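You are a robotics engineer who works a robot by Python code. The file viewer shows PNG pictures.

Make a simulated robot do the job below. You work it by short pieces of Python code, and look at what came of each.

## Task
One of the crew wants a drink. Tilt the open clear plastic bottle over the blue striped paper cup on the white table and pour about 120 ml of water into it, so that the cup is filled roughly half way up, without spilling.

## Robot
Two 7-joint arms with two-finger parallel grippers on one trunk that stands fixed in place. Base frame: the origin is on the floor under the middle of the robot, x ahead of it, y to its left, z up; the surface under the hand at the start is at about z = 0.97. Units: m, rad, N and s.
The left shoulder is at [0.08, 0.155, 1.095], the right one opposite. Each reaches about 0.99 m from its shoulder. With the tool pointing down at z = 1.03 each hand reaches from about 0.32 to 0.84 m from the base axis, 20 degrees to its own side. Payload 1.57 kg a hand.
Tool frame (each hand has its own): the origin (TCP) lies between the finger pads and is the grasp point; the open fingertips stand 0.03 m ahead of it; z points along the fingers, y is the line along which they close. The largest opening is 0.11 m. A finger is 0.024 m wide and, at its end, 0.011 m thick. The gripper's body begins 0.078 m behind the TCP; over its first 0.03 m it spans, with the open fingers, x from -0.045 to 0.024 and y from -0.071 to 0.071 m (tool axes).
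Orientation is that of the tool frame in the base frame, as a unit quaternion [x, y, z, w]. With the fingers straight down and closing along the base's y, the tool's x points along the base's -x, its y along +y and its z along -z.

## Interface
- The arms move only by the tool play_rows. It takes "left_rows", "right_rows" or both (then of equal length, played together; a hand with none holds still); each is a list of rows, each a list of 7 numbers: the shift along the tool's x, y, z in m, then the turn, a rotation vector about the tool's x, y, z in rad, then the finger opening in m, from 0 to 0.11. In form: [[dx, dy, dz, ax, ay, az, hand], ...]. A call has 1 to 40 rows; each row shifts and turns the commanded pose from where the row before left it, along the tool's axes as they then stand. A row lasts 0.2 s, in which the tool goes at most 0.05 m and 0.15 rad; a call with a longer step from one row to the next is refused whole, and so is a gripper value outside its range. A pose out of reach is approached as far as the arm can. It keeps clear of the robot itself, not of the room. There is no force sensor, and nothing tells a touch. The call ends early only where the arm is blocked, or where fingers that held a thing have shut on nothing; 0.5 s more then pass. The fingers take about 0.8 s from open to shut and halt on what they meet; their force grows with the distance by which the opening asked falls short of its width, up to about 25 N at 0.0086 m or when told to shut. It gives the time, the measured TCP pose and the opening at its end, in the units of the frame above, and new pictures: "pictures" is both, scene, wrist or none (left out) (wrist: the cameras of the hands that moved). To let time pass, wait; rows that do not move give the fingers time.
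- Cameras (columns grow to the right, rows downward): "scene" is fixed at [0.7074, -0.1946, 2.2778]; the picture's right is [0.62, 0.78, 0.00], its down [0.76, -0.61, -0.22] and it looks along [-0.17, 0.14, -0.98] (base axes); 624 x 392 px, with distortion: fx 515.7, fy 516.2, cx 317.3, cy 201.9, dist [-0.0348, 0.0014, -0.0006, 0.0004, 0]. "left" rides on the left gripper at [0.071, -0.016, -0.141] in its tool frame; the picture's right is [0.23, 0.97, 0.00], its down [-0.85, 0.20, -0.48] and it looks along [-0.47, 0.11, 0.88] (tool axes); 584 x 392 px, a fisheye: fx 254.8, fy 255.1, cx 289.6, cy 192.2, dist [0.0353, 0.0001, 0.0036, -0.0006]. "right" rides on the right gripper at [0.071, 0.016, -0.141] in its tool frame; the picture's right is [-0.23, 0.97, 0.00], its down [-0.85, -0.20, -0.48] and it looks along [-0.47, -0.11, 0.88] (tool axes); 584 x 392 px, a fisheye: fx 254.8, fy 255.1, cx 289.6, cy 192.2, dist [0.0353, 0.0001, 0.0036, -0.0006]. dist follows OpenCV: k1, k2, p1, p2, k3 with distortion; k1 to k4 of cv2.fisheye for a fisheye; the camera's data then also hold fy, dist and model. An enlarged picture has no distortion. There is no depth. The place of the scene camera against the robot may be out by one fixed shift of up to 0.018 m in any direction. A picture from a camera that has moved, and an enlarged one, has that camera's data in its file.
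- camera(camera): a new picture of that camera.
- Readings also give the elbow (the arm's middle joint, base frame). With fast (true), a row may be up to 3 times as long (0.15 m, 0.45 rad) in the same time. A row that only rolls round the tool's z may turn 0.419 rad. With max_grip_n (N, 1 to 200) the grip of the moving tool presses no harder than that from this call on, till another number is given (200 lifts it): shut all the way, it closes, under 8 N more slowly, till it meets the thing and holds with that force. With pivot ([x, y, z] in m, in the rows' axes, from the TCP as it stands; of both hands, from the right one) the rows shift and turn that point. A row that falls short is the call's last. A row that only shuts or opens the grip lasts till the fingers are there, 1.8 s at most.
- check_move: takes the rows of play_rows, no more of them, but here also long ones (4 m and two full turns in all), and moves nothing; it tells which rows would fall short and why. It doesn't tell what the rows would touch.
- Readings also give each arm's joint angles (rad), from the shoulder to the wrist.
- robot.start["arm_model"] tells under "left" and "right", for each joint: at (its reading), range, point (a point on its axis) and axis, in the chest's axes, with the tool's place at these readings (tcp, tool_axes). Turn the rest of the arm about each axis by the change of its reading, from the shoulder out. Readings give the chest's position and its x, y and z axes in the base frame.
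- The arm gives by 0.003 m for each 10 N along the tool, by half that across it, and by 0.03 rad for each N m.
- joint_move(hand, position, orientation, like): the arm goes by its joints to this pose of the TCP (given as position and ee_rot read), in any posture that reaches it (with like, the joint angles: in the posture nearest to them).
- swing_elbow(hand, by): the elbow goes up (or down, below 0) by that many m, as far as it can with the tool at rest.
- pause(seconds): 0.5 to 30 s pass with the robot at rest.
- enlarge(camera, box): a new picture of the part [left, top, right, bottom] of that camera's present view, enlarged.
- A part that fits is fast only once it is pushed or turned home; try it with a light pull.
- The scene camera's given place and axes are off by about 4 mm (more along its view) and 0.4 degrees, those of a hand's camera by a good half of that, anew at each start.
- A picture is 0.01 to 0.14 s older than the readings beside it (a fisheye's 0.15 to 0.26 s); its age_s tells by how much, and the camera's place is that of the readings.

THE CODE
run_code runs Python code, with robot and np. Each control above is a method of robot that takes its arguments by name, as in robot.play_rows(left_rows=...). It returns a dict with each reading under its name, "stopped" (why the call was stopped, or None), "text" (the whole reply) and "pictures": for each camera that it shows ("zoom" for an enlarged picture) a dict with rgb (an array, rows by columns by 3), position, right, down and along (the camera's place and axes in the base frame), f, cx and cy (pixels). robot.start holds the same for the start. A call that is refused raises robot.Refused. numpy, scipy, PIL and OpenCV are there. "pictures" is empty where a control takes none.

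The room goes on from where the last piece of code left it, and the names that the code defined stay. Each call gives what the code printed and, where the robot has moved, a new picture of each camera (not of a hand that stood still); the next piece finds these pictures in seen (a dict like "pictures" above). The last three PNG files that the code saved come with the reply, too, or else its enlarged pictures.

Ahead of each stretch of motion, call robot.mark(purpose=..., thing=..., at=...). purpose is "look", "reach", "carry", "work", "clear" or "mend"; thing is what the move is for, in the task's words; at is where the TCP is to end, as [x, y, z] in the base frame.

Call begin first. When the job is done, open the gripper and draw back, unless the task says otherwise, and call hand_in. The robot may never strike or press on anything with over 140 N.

Request:
begin()

```text
The code runs in /workdir/runs/start0.
clock: 0.0
left_position: [0.4736, 0.1985, 1.3123]
left_ee_rot: [0.0, 1.0, 0.0, 0.0]
left_width: 0.11
left_joint angles: [-0.101, 0.023, -0.024, 1.454, -0.161, 1.674, 0.059]
left_elbow: [0.1277, 0.2133, 1.4816]
right_position: [0.4659, -0.2156, 1.3717]
right_ee_rot: [0.0, 1.0, -0.001, -0.001]
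right_width: 0.1099
right_joint angles: [-0.082, 0.052, -0.024, 1.237, -0.166, 1.855, 0.012]
right_elbow: [0.1403, -0.2123, 1.4789]
chest position: [0.0824, 0.0007, 1.0948]
chest axes: [[1.0, -0.0002, -0.0024], [0.0002, 1.0, 0.0], [0.0024, 0.0, 1.0]]
at 0 s; pictures: scene, right, left
```

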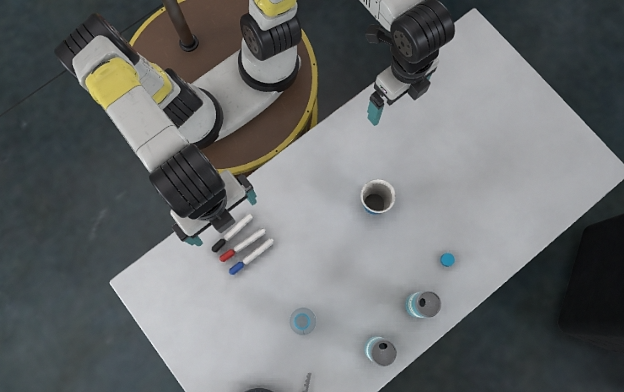

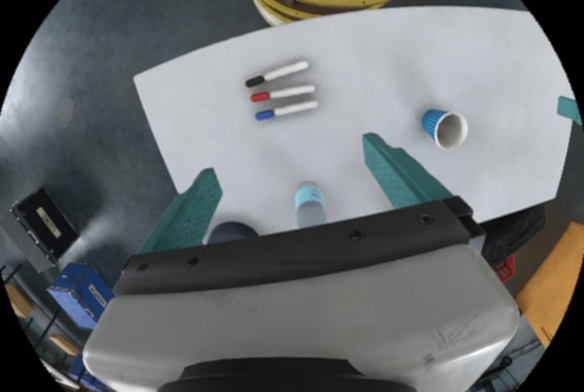

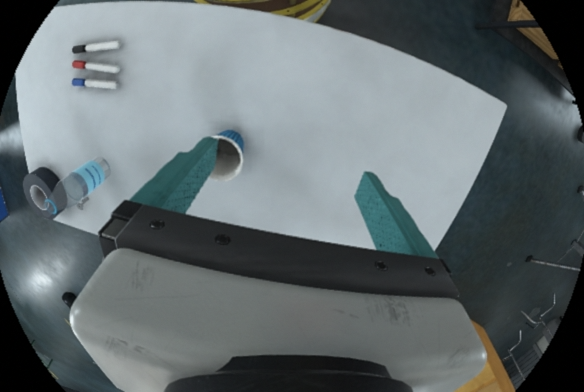

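```python
import numpy as np, cv2
from PIL import Image
print(robot.start.keys())
print(robot.start["arm_model"])
for k,v in robot.start["pictures"].items():
    print(k,{a:b for a,b in v.items() if a!='rgb'})
Z={}
def zoom(cam,box,name):
    r=robot.enlarge(camera=cam,box=box)
    p=r["pictures"]["zoom"]
    Z[name]=p
    Image.fromarray(p['rgb']).save(name+'.png')
    print(name,p['rgb'].shape,{a:b for a,b in p.items() if a!='rgb'})
    return p
zoom('scene',[340,165,420,230],'s_cup')
zoom('scene',[263,285,343,350],'s_bot')
zoom('left',[30,140,130,220],'l_bot')
```

```text
dict_keys(['stopped', 'text', 'clock', 'left_position', 'left_ee_rot', 'left_width', 'left_joint angles', 'left_elbow', 'right_position', 'right_ee_rot', 'right_width', 'right_joint angles', 'right_elbow', 'chest position', 'chest axes', 'pictures', 'arm_model'])
{'left': {'at': [-0.10071, 0.02321, -0.02478, 1.45456, -0.15987, 1.67325, 0.05986], 'range': [[-2.25147, 2.25147], [-1.46608, 2.05949], [-2.56563, 2.56563], [0.03491, 2.56563], [-2.86234, 2.86234], [-2.00713, 2.00713], [-3.00197, 3.00197]], 'point': [[-0.0023, 0.1311, -0.1478], [-0.0026, 0.155, 0.0003], [-0.0002, 0.1735, 0.1165], [0.0439, 0.2136, 0.3872], [0.1507, 0.2133, 0.4369], [0.3854, 0.1991, 0.462], [0.3857, 0.1991, 0.392]], 'axis': [[-0.0024, 0.1593, 0.9872], [0.1009, 0.9822, -0.1583], [-0.0207, -0.157, -0.9874], [0.0762, 0.9845, -0.1581], [-0.9925, 0.0598, -0.1061], [0.0601, 0.9982, 0.0002], [-0.0039, 0.0, 1.0]], 'slides': [False, False, False, False, False, False, False], 'tcp': [0.3864, 0.1991, 0.219], 'tool_axes': [[-1.0, 0.0003, -0.0039], [0.0003, 1.0, 0.0], [0.0039, 0.0, -1.0]]}, 'right': {'at': [-0.08168, 0.05219, -0.02374, 1.23796, -0.16528, 1.85563, 0.01187], 'range': [[-2.25147, 2.25147], [-1.46608, 2.05949], [-2.56563, 2.56563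], [0.03491, 2.56563], [-2.86234, 2.86234], [-2.00713, 2.00713], [-3.00197, 3.00197]], 'point': [[-0.0023, -0.1311, -0.1478], [-0.0026, -0.155, 0.0003], [0.0032, -0.1732, 0.1164], [0.0552, -0.2132, 0.3858], [0.1512, -0.2184, 0.4539], [0.3779, -0.2157, 0.5212], [0.3781, -0.2157, 0.4512]], 'axis': [[0.0024, 0.1593, -0.9872], [-0.082, 0.9839, 0.1586], [0.0496, -0.1549, 0.9867], [-0.0584, 0.9858, 0.1577], [0.9586, 0.0112, 0.2847], [-0.0117, 0.9999, -0.0001], [0.0038, 0.0, -1.0]], 'slides': [False, False, False, False, False, False, False], 'tcp': [0.3788, -0.2158, 0.2782], 'tool_axes': [[-1.0, 0.0002, -0.0038], [0.0002, 1.0, 0.0], [0.0038, 0.0, -1.0]]}}
scene {'position': array([ 0.7074, -0.1946,  2.2778]), 'right': array([0.6229, 0.7823, 0.    ]), 'down': array([ 0.7636, -0.6079, -0.2176]), 'along': array([-0.1702,  0.1355, -0.976 ]), 'f': 515.7, 'cx': 317.3, 'cy': 201.9, 'fy': 516.2, 'dist': array([-0.0348,  0.0014, -0.0006,  0.0004,  0.    ]), 'model': 'radial', 'age_s': 0.082}
right {'position': array([ 0.3962, -0.2   ,  1.5124]), 'right': array([ 2.274e-01,  9.738e-01, -8.000e-04]), 'down': array([ 0.8558, -0.1995,  0.4772]), 'along': array([ 0.4646, -0.1092, -0.8788]), 'f': 254.8, 'cx': 289.6, 'cy': 192.2, 'fy': 255.1, 'dist': array([ 0.0353,  0.0001,  0.0036, -0.0006]), 'model': 'fisheye', 'age_s': 0.185}
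left {'position': array([0.4023, 0.1827, 1.4516]), 'right': array([-2.255e-01,  9.743e-01,  8.000e-04]), 'down': array([0.8564, 0.1979, 0.477 ]), 'along': array([ 0.4645,  0.1083, -0.8789]), 'f': 254.8, 'cx': 289.6, 'cy': 192.2, 'fy': 255.1, 'dist': array([ 0.0353,  0.0001,  0.0036, -0.0006]), 'model': 'fisheye', 'age_s': 0.181}
s_cup (388, 624, 3) {'position': array([ 0.7074, -0.1946,  2.2778]), 'right': array([0.6229, 0.7823, 0.    ]), 'down': array([ 0.7636, -0.6079, -0.2176]), 'along': array([-0.1702,  0.1355, -0.976 ]), 'f': 3082.2, 'cx': -63.1, 'cy': 220.4, 'age_s': 0.082}
s_bot (388, 624, 3) {'position': array([ 0.7074, -0.1946,  2.2778]), 'right': array([0.6229, 0.7823, 0.    ]), 'down': array([ 0.7636, -0.6079, -0.2176]), 'along': array([-0.1702,  0.1355, -0.976 ]), 'f': 3062.2, 'cx': 397.3, 'cy': -493.5, 'age_s': 0.082}
l_bot (584, 584, 3) {'position': array([0.4023, 0.1827, 1.4516]), 'right': array([-2.255e-01,  9.743e-01,  8.000e-04]), 'down': array([0.8564, 0.1979, 0.477 ]), 'along': array([ 0.4645,  0.1083, -0.8789]), 'f': 714.1, 'cx': 1092.0, 'cy': 343.9, 'age_s': 0.181}
at 0 s; pictures: s_cup.png, s_bot.png, l_bot.png
```

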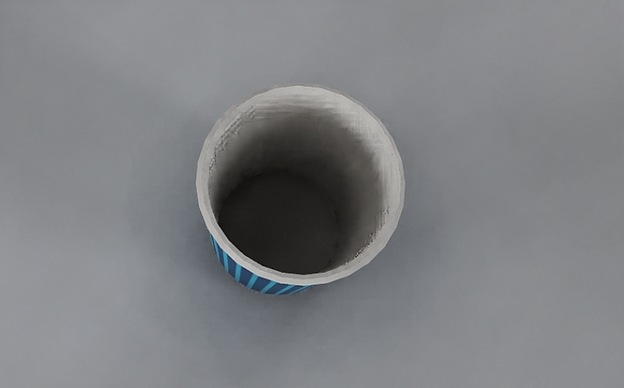

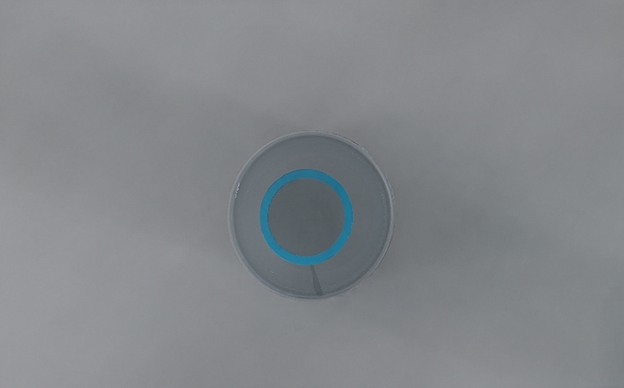

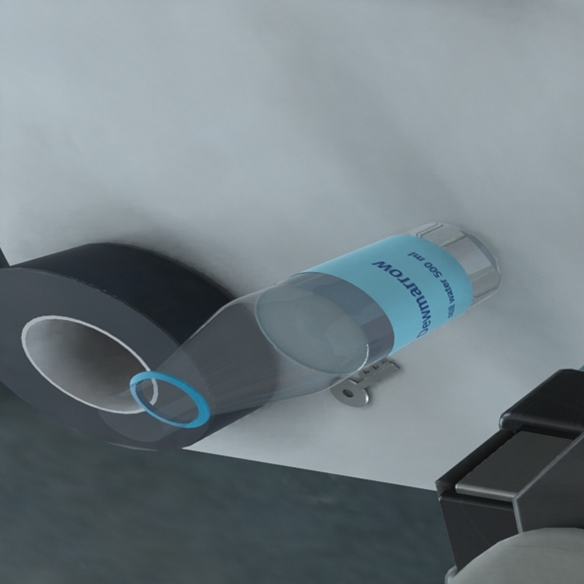

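```python
zoom('right',[410,95,480,165],'r_cup')
zoom('right',[275,170,345,240],'r_bot')
zoom('left',[190,120,260,190],'l_cup')
```

```text
r_cup (584, 584, 3) {'position': array([ 0.3962, -0.2   ,  1.5124]), 'right': array([ 2.274e-01,  9.738e-01, -8.000e-04]), 'down': array([ 0.8558, -0.1995,  0.4772]), 'along': array([ 0.4646, -0.1092, -0.8788]), 'f': 1315.3, 'cx': -668.8, 'cy': 686.4, 'age_s': 0.185}
r_bot (584, 584, 3) {'position': array([ 0.3962, -0.2   ,  1.5124]), 'right': array([ 2.274e-01,  9.738e-01, -8.000e-04]), 'down': array([ 0.8558, -0.1995,  0.4772]), 'along': array([ 0.4646, -0.1092, -0.8788]), 'f': 2080.2, 'cx': 120.5, 'cy': 184.4, 'age_s': 0.185}
l_cup (584, 584, 3) {'position': array([0.4023, 0.1827, 1.4516]), 'right': array([-2.255e-01,  9.743e-01,  8.000e-04]), 'down': array([0.8564, 0.1979, 0.477 ]), 'along': array([ 0.4645,  0.1083, -0.8789]), 'f': 1920.2, 'cx': 807.5, 'cy': 592.7, 'age_s': 0.181}
at 0 s; pictures: r_cup.png, r_bot.png, l_cup.png
```

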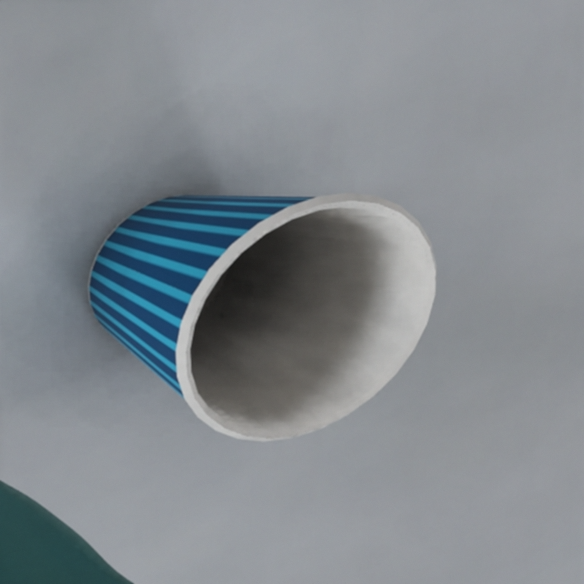

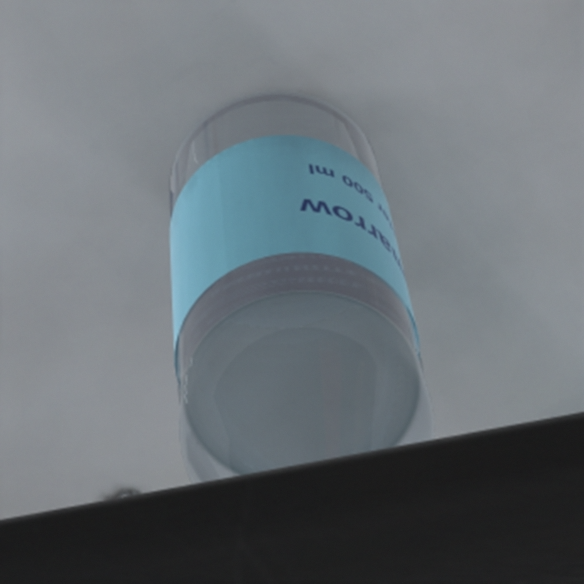

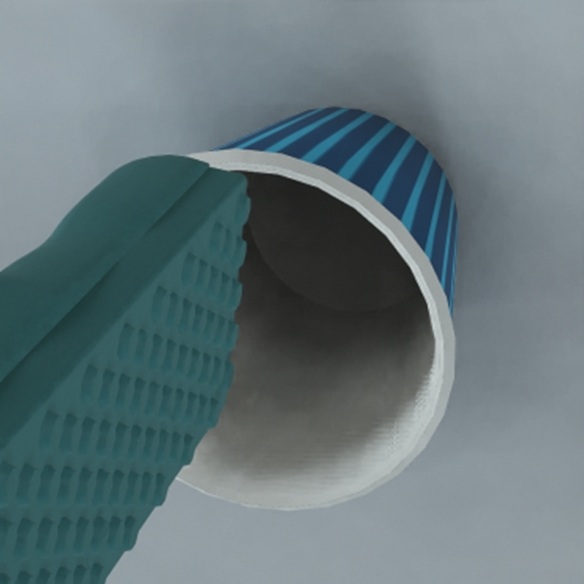

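```python
from scipy.optimize import least_squares
from scipy.spatial.transform import Rotation as Rot
def ray(p,u,v):
    d=p['along']+p['right']*(u-p['cx'])/p['f']+p['down']*(v-p['cy'])/p.get('fy',p['f'])
    return np.array(p['position']),d/np.linalg.norm(d)
def hit(p,u,v,z,sh=np.zeros(3)):
    o,d=ray(p,u,v);o=o+sh;return o+d*(z-o[2])/d[2]
def proj(p,X):
    X=np.atleast_2d(X)-p['position']
    zz=X@p['along']
    return np.c_[p['cx']+p['f']*(X@p['right'])/zz,p['cy']+p.get('fy',p['f'])*(X@p['down'])/zz]
def circ(P):
    A=np.c_[2*P[:,0],2*P[:,1],np.ones(len(P))];b=(P[:,:2]**2).sum(1)
    s=np.linalg.lstsq(A,b,rcond=None)[0];r=np.sqrt(s[2]+s[0]**2+s[1]**2)
    return s[0],s[1],r,np.std(np.hypot(P[:,0]-s[0],P[:,1]-s[1]))
rim={'s_cup':[(300,85),(405,185),(300,285),(196,185),(228,111),(373,113),(373,257),(227,255)],
'r_cup':[(340,194),(436,280),(255,440),(176,360),(400,208),(230,241),(350,413),(412,353),(197,416)],
'l_cup':[(240,149),(330,171),(405,229),(455,340),(430,442),(300,510),(210,494),(375,488)]}
for z in [1.05,1.06,1.07,1.08,1.09]:
    print(z,[ (k,np.round(circ(np.array([hit(Z[k],*q,z) for q in v])),4)) for k,v in rim.items()])
mouth={'s_bot':[(306,169),(353,217),(306,265),(259.5,217)],'l_bot':[(130,384),(147,371),(211,416),(195,428),(185,383),(156,417)]}
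for z in [1.14,1.15,1.16,1.17,1.18,1.19,1.2]:
    print(z,[ (k,np.round(circ(np.array([hit(Z[k],*q,z) for q in v])),4)) for k,v in mouth.items()])
```

```text
1.05 [('s_cup', array([5.740e-01, 1.018e-01, 4.240e-02, 4.000e-04])), ('r_cup', array([5.771e-01, 1.044e-01, 4.270e-02, 5.000e-04])), ('l_cup', array([5.791e-01, 1.002e-01, 4.230e-02, 2.000e-04]))]
1.06 [('s_cup', array([5.75e-01, 9.93e-02, 4.21e-02, 4.00e-04])), ('r_cup', array([5.732e-01, 9.780e-02, 4.180e-02, 5.000e-04])), ('l_cup', array([5.747e-01, 1.023e-01, 4.120e-02, 2.000e-04]))]
1.07 [('s_cup', array([5.761e-01, 9.690e-02, 4.170e-02, 4.000e-04])), ('r_cup', array([5.693e-01, 9.120e-02, 4.090e-02, 5.000e-04])), ('l_cup', array([5.703e-01, 1.043e-01, 4.020e-02, 2.000e-04]))]
1.08 [('s_cup', array([5.772e-01, 9.450e-02, 4.140e-02, 4.000e-04])), ('r_cup', array([5.653e-01, 8.460e-02, 3.990e-02, 5.000e-04])), ('l_cup', array([5.659e-01, 1.064e-01, 3.910e-02, 2.000e-04]))]
1.09 [('s_cup', array([5.783e-01, 9.210e-02, 4.110e-02, 3.000e-04])), ('r_cup', array([5.614e-01, 7.810e-02, 3.900e-02, 4.000e-04])), ('l_cup', array([5.615e-01, 1.084e-01, 3.810e-02, 2.000e-04]))]
1.14 [('s_bot', array([ 0.6946, -0.2265,  0.0169,  0.    ])), ('l_bot', array([ 7.069e-01, -2.365e-01,  1.760e-02,  2.000e-04]))]
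1.15 [('s_bot', array([ 0.6947, -0.2262,  0.0168,  0.    ])), ('l_bot', array([ 6.971e-01, -2.230e-01,  1.710e-02,  2.000e-04]))]
1.16 [('s_bot', array([ 0.6948, -0.2259,  0.0166,  0.    ])), ('l_bot', array([ 6.873e-01, -2.096e-01,  1.650e-02,  2.000e-04]))]
1.17 [('s_bot', array([ 0.6949, -0.2257,  0.0165,  0.    ])), ('l_bot', array([ 6.775e-01, -1.961e-01,  1.590e-02,  2.000e-04]))]
1.18 [('s_bot', array([ 0.695 , -0.2254,  0.0163,  0.    ])), ('l_bot', array([ 6.678e-01, -1.827e-01,  1.540e-02,  2.000e-04]))]
1.19 [('s_bot', array([ 0.6951, -0.2251,  0.0162,  0.    ])), ('l_bot', array([ 6.580e-01, -1.692e-01,  1.480e-02,  2.000e-04]))]
1.2 [('s_bot', array([ 0.6952, -0.2248,  0.016 ,  0.    ])), ('l_bot', array([ 6.482e-01, -1.557e-01,  1.420e-02,  2.000e-04]))]
at 0 s; pictures: none, as the robot has not moved
```

```python
np.set_printoptions(suppress=True,precision=4,linewidth=150)
zoom('scene',[200,205,290,285],'s_mk')
zoom('right',[240,50,330,130],'r_mk')
zoom('left',[60,30,130,100],'l_mk')
```

```text
s_mk (388, 624, 3) {'position': array([ 0.7074, -0.1946,  2.2778]), 'right': array([0.6229, 0.7823, 0.    ]), 'down': array([ 0.7636, -0.6079, -0.2176]), 'along': array([-0.1702,  0.1355, -0.976 ]), 'f': 2499.6, 'cx': 663.4, 'cy': -15.3, 'age_s': 0.082}
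r_mk (584, 584, 3) {'position': array([ 0.3962, -0.2   ,  1.5124]), 'right': array([ 0.2274,  0.9738, -0.0008]), 'down': array([ 0.8558, -0.1995,  0.4772]), 'along': array([ 0.4646, -0.1092, -0.8788]), 'f': 1483.0, 'cx': 322.2, 'cy': 938.0, 'age_s': 0.185}
l_mk (584, 584, 3) {'position': array([0.4023, 0.1827, 1.4516]), 'right': array([-0.2255,  0.9743,  0.0008]), 'down': array([0.8564, 0.1979, 0.477 ]), 'along': array([ 0.4645,  0.1083, -0.8789]), 'f': 831.5, 'cx': 1203.1, 'cy': 895.1, 'age_s': 0.181}
at 0 s; pictures: s_mk.png, r_mk.png, l_mk.png
```

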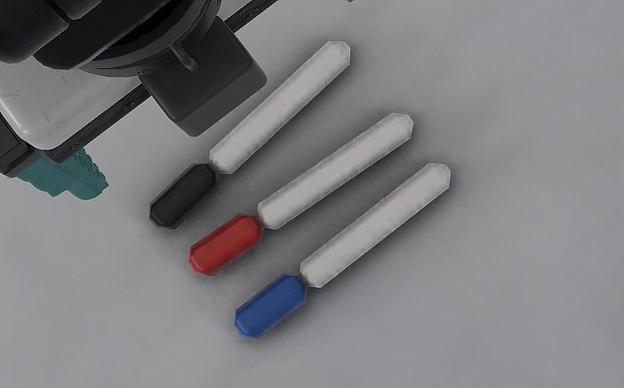

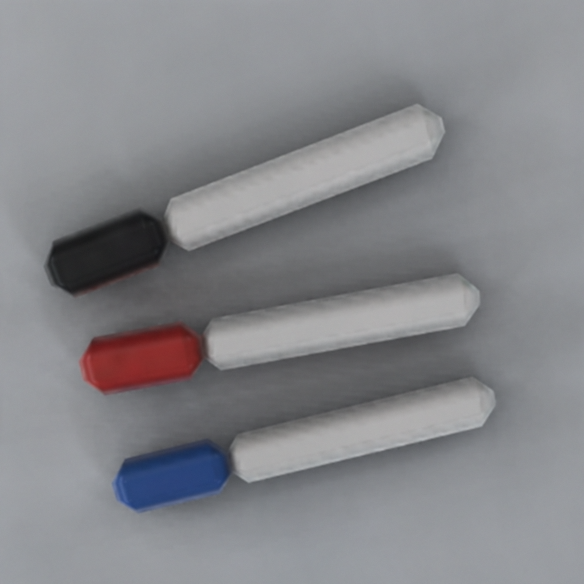

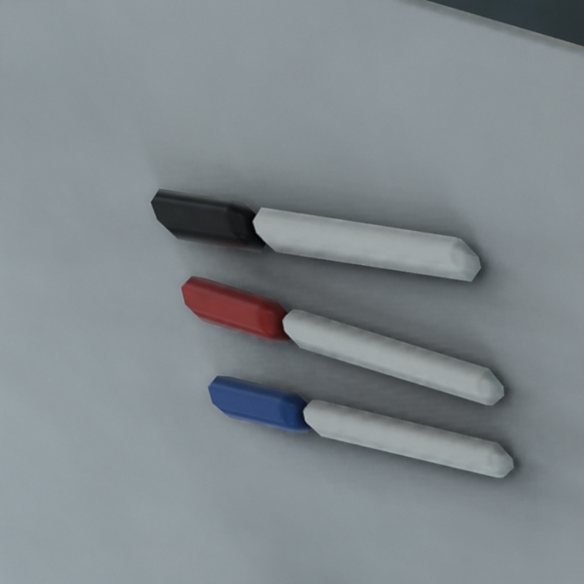

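```python
def tri(obs):
    A=np.zeros((3,3));b=np.zeros(3);R=[]
    for p,q in obs:
        o,d=ray(Z[p] if isinstance(p,str) else p,*q);M=np.eye(3)-np.outer(d,d);A+=M;b+=M@o;R.append((o,M))
    X=np.linalg.solve(A,b)
    return X,[np.round(M@(X-o),4) for o,M in R]
for s,r,l in [((345,45),(442,127),(474,263)),((410,122),(478,297),(498,390)),((447,170),(493,399),(507,462))]:
    X,e=tri([('r_mk',r),('l_mk',l)]);print(X,e, hit(Z['s_mk'],*s,X[2])-X)
def overlay(name,rings,out,scale=1):
    p=Z[name] if isinstance(name,str) else name
    im=np.ascontiguousarray(p['rgb'].copy())
    if scale!=1: im=cv2.resize(im,None,fx=scale,fy=scale,interpolation=cv2.INTER_CUBIC)
    t=np.linspace(0,2*np.pi,72)
    for (x,y,z,r) in rings:
        uv=proj(p,np.c_[x+r*np.cos(t),y+r*np.sin(t),z+0*t])
        for u,v in uv: cv2.circle(im,(int(round((u+.5)*scale-.5)),int(round((v+.5)*scale-.5))),1,(255,0,0),-1)
    Image.fromarray(im).save(out)
# bottle rings
rr={'labtop':{'r_bot':[(177,345),(200,300),(240,268),(300,252),(360,265),(400,300),(415,335)],'l_bot':[(305,272),(340,278),(370,296),(390,320),(394,345)]},
'labbot':{'r_bot':[(172,215),(190,180),(230,148),(285,135),(340,150),(370,175)],'l_bot':[(405,235),(430,240),(455,257),(470,282),(471,305)]},
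'water':{'r_bot':[(300,290),(240,308),(200,350),(184,400),(200,445),(235,472),(360,302),(405,340),(421,385),(410,425)],'l_bot':[(257,305),(270,288),(300,286),(335,300),(360,325),(368,350),(355,370),(325,373),(290,357),(265,330)]},
'base':{'r_bot':[(180,150),(200,124),(240,100),(280,94),(320,100),(355,122)],'l_bot':[(435,223),(460,228),(485,245),(499,270),(497,288)]}}
for k,v in rr.items():
    def res(s):
        return np.concatenate([np.hypot(*(np.array([hit(Z[c],*q,s[2]) for q in qs])[:,:2]-s[:2]).T)-s[3] for c,qs in v.items()])
    r=least_squares(res,[.695,-.224,1.03,.03]);print(k,r.x,np.std(r.fun))
```

```text
[ 0.405  -0.1628  0.9728] [array([ 0.0017, -0.    ,  0.    ]), array([-0.0017,  0.    , -0.    ])] [-0.0049 -0.0036  0.    ]
[ 0.4565 -0.1605  0.9726] [array([0.0013, 0.    , 0.0001]), array([-0.0013, -0.    , -0.0001])] [-0.002 -0.004  0.   ]
[ 0.4893 -0.1613  0.9727] [array([0.0009, 0.    , 0.0002]), array([-0.0009, -0.    , -0.0002])] [-0.0023 -0.0035  0.    ]
labtop [ 0.6966 -0.2234  1.0592  0.0315] 0.0004291453410441439
labbot [ 0.6964 -0.2235  0.9955  0.0319] 0.0005093486129974738
water [ 0.6965 -0.2232  1.0747  0.0297] 0.00047567628895985227
base [ 0.6955 -0.2227  0.9705  0.0317] 0.000711220894029368
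at 0 s; pictures: none, as the robot has not moved
```

```python
zoom('left',[55,150,115,210],'l_bot2')
bx,by=.6964,-.2233
def unwrap(p,c,axis,zr,rr_,out,s=3500,grid=True):
    # view resampled on the plane through the axis facing the camera
    axis=np.array(axis,float);c=np.array(c,float)
    v=c-p['position'];e=np.cross(v,axis);e/=np.linalg.norm(e)
    zs=np.arange(zr[1],zr[0],-1/s);rs=np.arange(-rr_,rr_,1/s)
    G=c+zs[:,None,None]*axis+rs[None,:,None]*e
    uv=proj(p,G.reshape(-1,3)).reshape(len(zs),len(rs),2).astype(np.float32)
    im=cv2.remap(p['rgb'],uv[...,0],uv[...,1],cv2.INTER_CUBIC)
    Image.fromarray(im).save(out);return im
overlay('l_bot2',[(bx,by,.966,.0315),(bx,by,1.075,.03),(bx,by,1.095,.0315),(bx,by,1.151,.017)],'o1.png',2)
overlay('r_cup',[(.5755,.101,1.055,.042),(.5755,.101,.964,.028)],'o2.png',1)
```

```text
l_bot2 (584, 584, 3) {'position': array([0.4023, 0.1827, 1.4516]), 'right': array([-0.2255,  0.9743,  0.0008]), 'down': array([0.8564, 0.1979, 0.477 ]), 'along': array([ 0.4645,  0.1083, -0.8789]), 'f': 1270.7, 'cx': 1600.1, 'cy': 375.5, 'age_s': 0.181}
at 0 s; pictures: l_bot2.png, o1.png, o2.png
```

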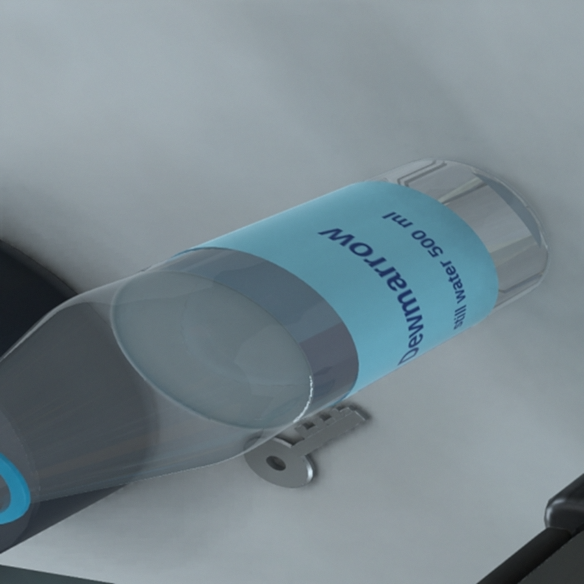

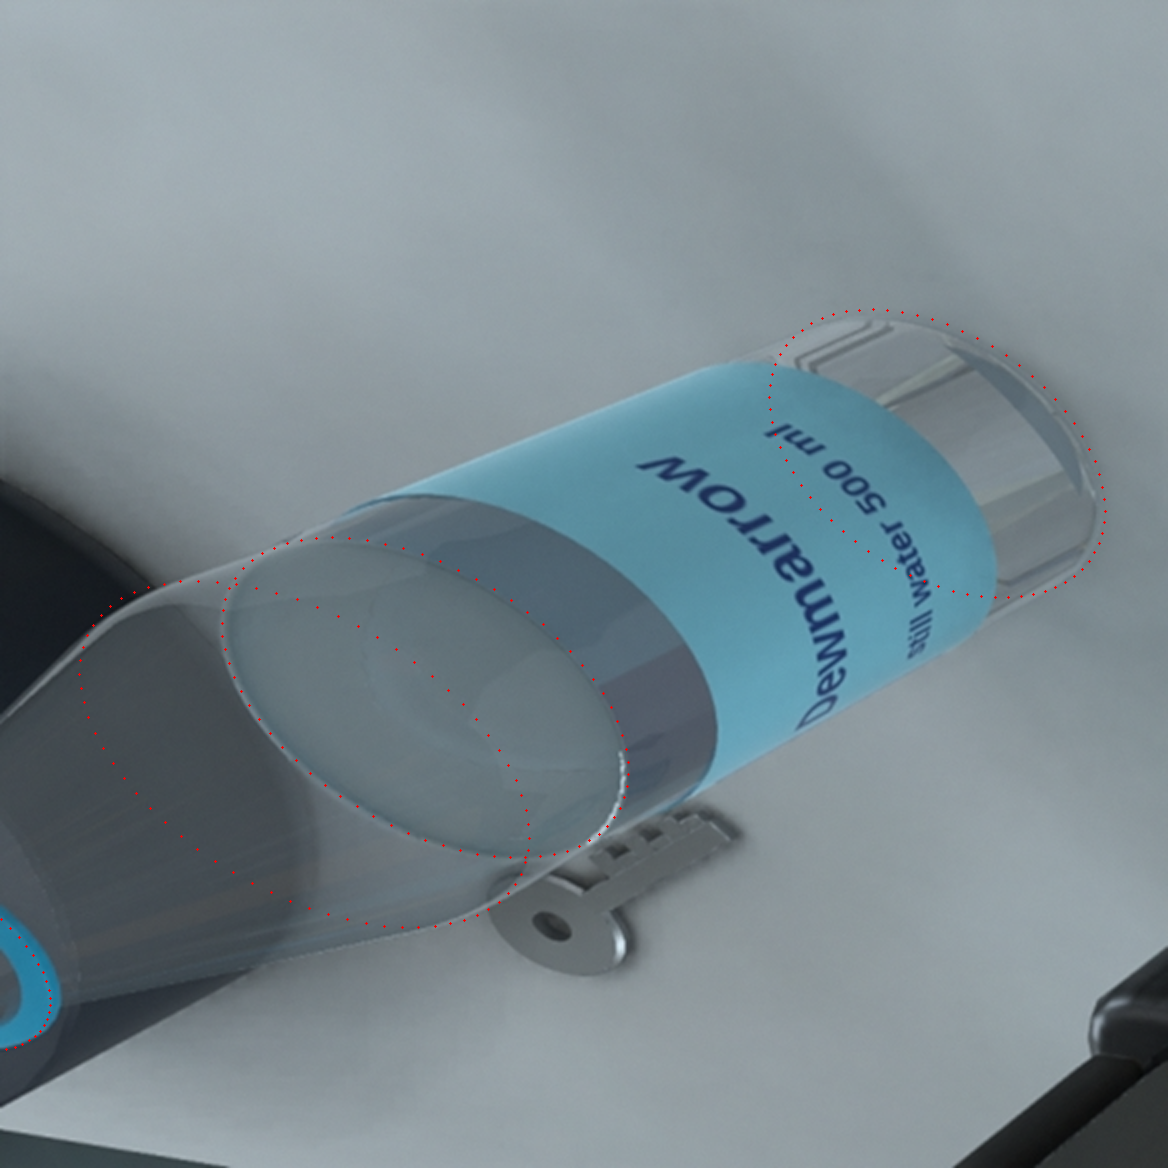

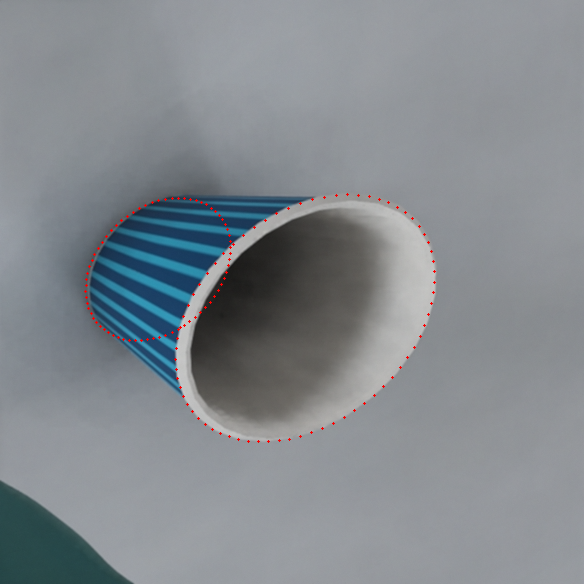

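```python
zoom('left',[38,172,88,222],'l_neck')
overlay('l_neck',[(bx,by,1.095,.0315),(bx,by,1.14,.017),(bx,by,1.150,.017)],'o1.png',2)
for z in [.966,.97,.974,.978,.982]:
    print(z, circ(np.array([hit(Z['l_cup'],*q,z) for q in [(252,235),(270,272),(300,297),(340,310),(380,310),(415,297)]])),
     circ(np.array([hit(Z['s_cup'],*q,z) for q in [(220,215),(240,183),(280,170),(315,185),(336,215),(335,250)]])))
im=Z['s_cup']['rgb'].astype(float);im=np.clip((im-20)*5,0,255).astype(np.uint8)
im2=Z['l_cup']['rgb'].astype(float);im2=np.clip((im2-20)*5,0,255).astype(np.uint8)
Image.fromarray(np.vstack([im[:,:584],im2])).save('o2.png')
```

```text
l_neck (584, 584, 3) {'position': array([0.4023, 0.1827, 1.4516]), 'right': array([-0.2255,  0.9743,  0.0008]), 'down': array([0.8564, 0.1979, 0.477 ]), 'along': array([ 0.4645,  0.1083, -0.8789]), 'f': 1319.6, 'cx': 1874.7, 'cy': 255.8, 'age_s': 0.181}
0.966 (np.float64(0.5775159629546959), np.float64(0.10100356770843569), np.float64(0.02638768553860154), np.float64(0.00033214970779869596)) (np.float64(0.5742549558998558), np.float64(0.10149991606648714), np.float64(0.026112869776041117), np.float64(0.00022555376463602472))
0.97 (np.float64(0.5760726683669403), np.float64(0.10167652019848306), np.float64(0.026170324043228683), np.float64(0.00032941371350063805)) (np.float64(0.5746609478013658), np.float64(0.10059703478560014), np.float64(0.02603324523030178), np.float64(0.00022486599587663114))
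0.974 (np.float64(0.5746293737791628), np.float64(0.10234947268853031), np.float64(0.025952962547862765), np.float64(0.0003266777192023085)) (np.float64(0.5750669397028755), np.float64(0.09969415350471242), np.float64(0.025953620684552), np.float64(0.0002241782271172379))
0.978 (np.float64(0.5731860791914074), np.float64(0.10302242517857257), np.float64(0.025735601052472513), np.float64(0.00032394172490423306)) (np.float64(0.5754729316043848), np.float64(0.09879127222382764), np.float64(0.025873996138814272), np.float64(0.00022349045835786446))
0.982 (np.float64(0.5717427846036236), np.float64(0.10369537766862139), np.float64(0.025518239557119033), np.float64(0.0003212057306058799)) (np.float64(0.5758789235058936), np.float64(0.09788839094294735), np.float64(0.02579437159306315), np.float64(0.00022280268959854886))
at 0 s; pictures: l_neck.png, o1.png, o2.png
```

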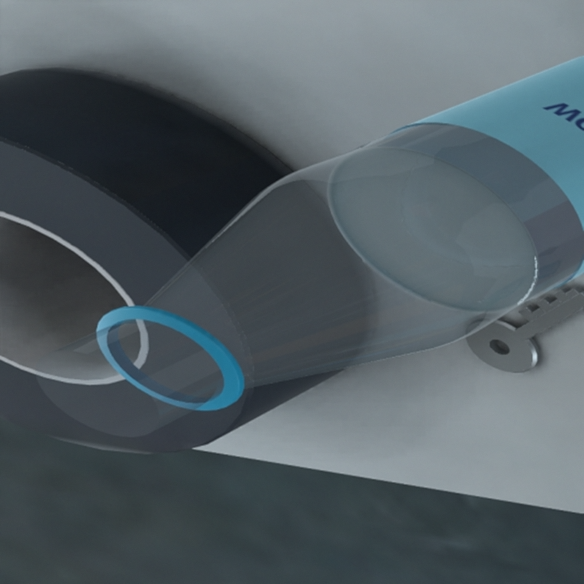

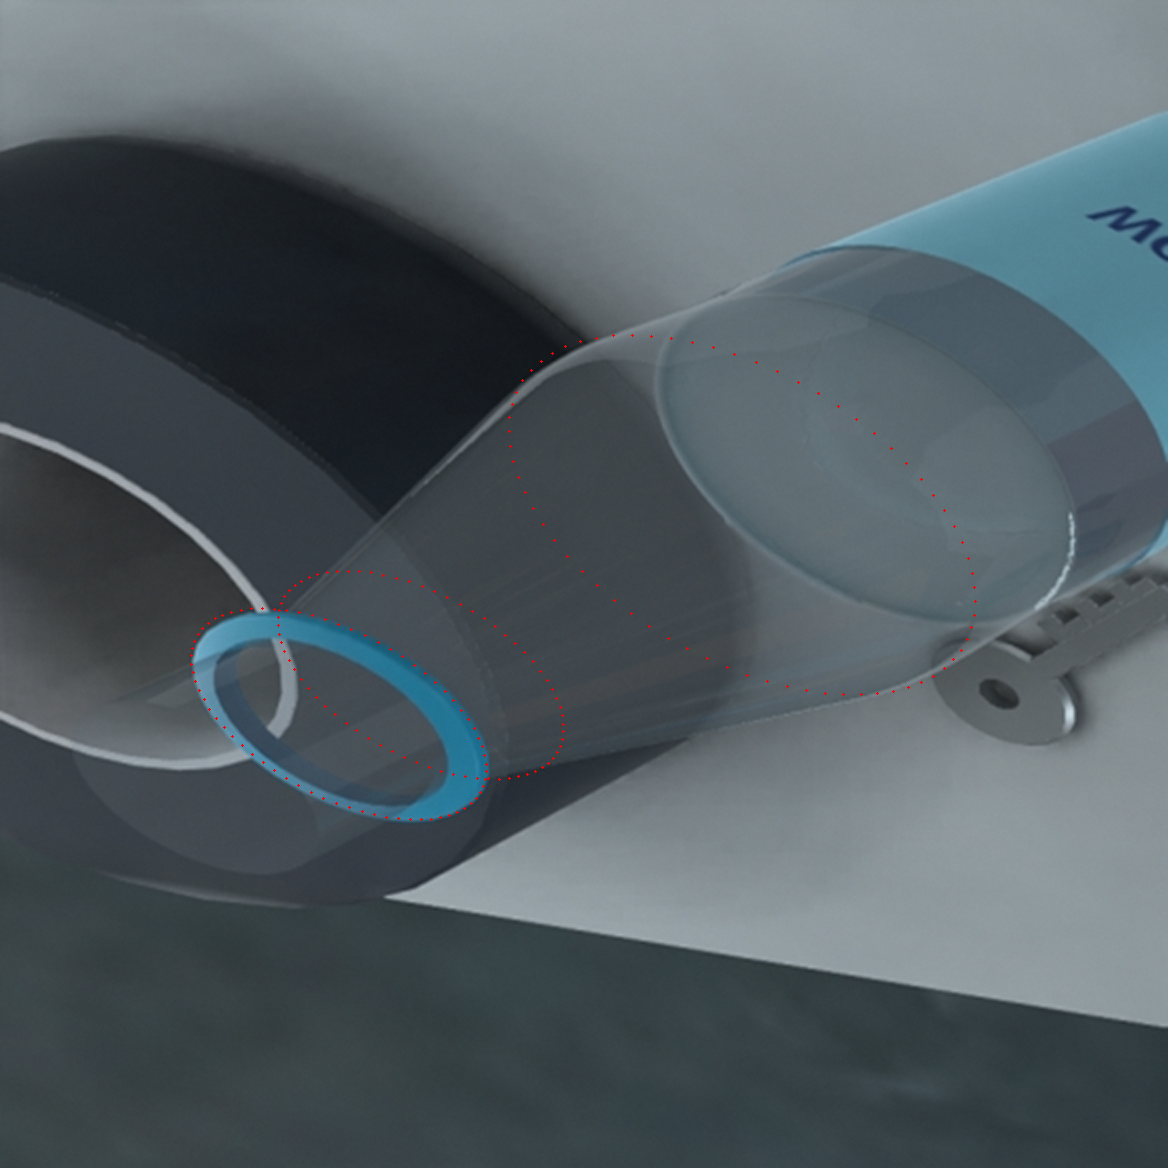

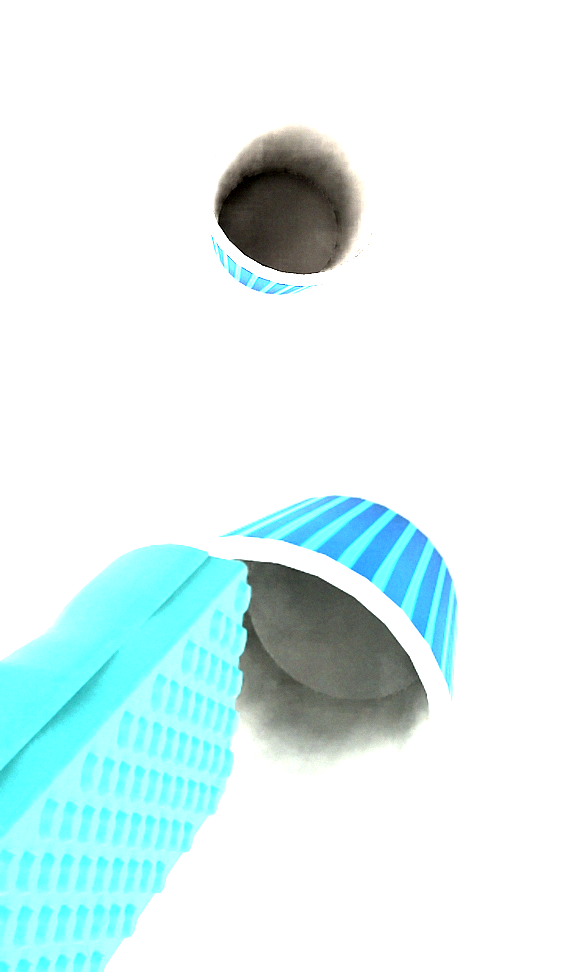

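```python
p=zoom('left',[34,182,74,222],'l_neck2')
im=np.clip((p['rgb'].astype(float)-40)*4,0,255).astype(np.uint8)
q=dict(p);q['rgb']=im
Image.fromarray(cv2.resize(im,None,fx=2,fy=2,interpolation=cv2.INTER_CUBIC)).save('o2.png')
overlay(q,[(bx,by,1.168,.0145),(bx,by,1.150,.017)],'o1.png',2)
```

```text
l_neck2 (584, 584, 3) {'position': array([0.4023, 0.1827, 1.4516]), 'right': array([-0.2255,  0.9743,  0.0008]), 'down': array([0.8564, 0.1979, 0.477 ]), 'along': array([ 0.4645,  0.1083, -0.8789]), 'f': 1538.2, 'cx': 2251.9, 'cy': 205.2, 'age_s': 0.181}
at 0 s; pictures: l_neck2.png, o2.png, o1.png
```

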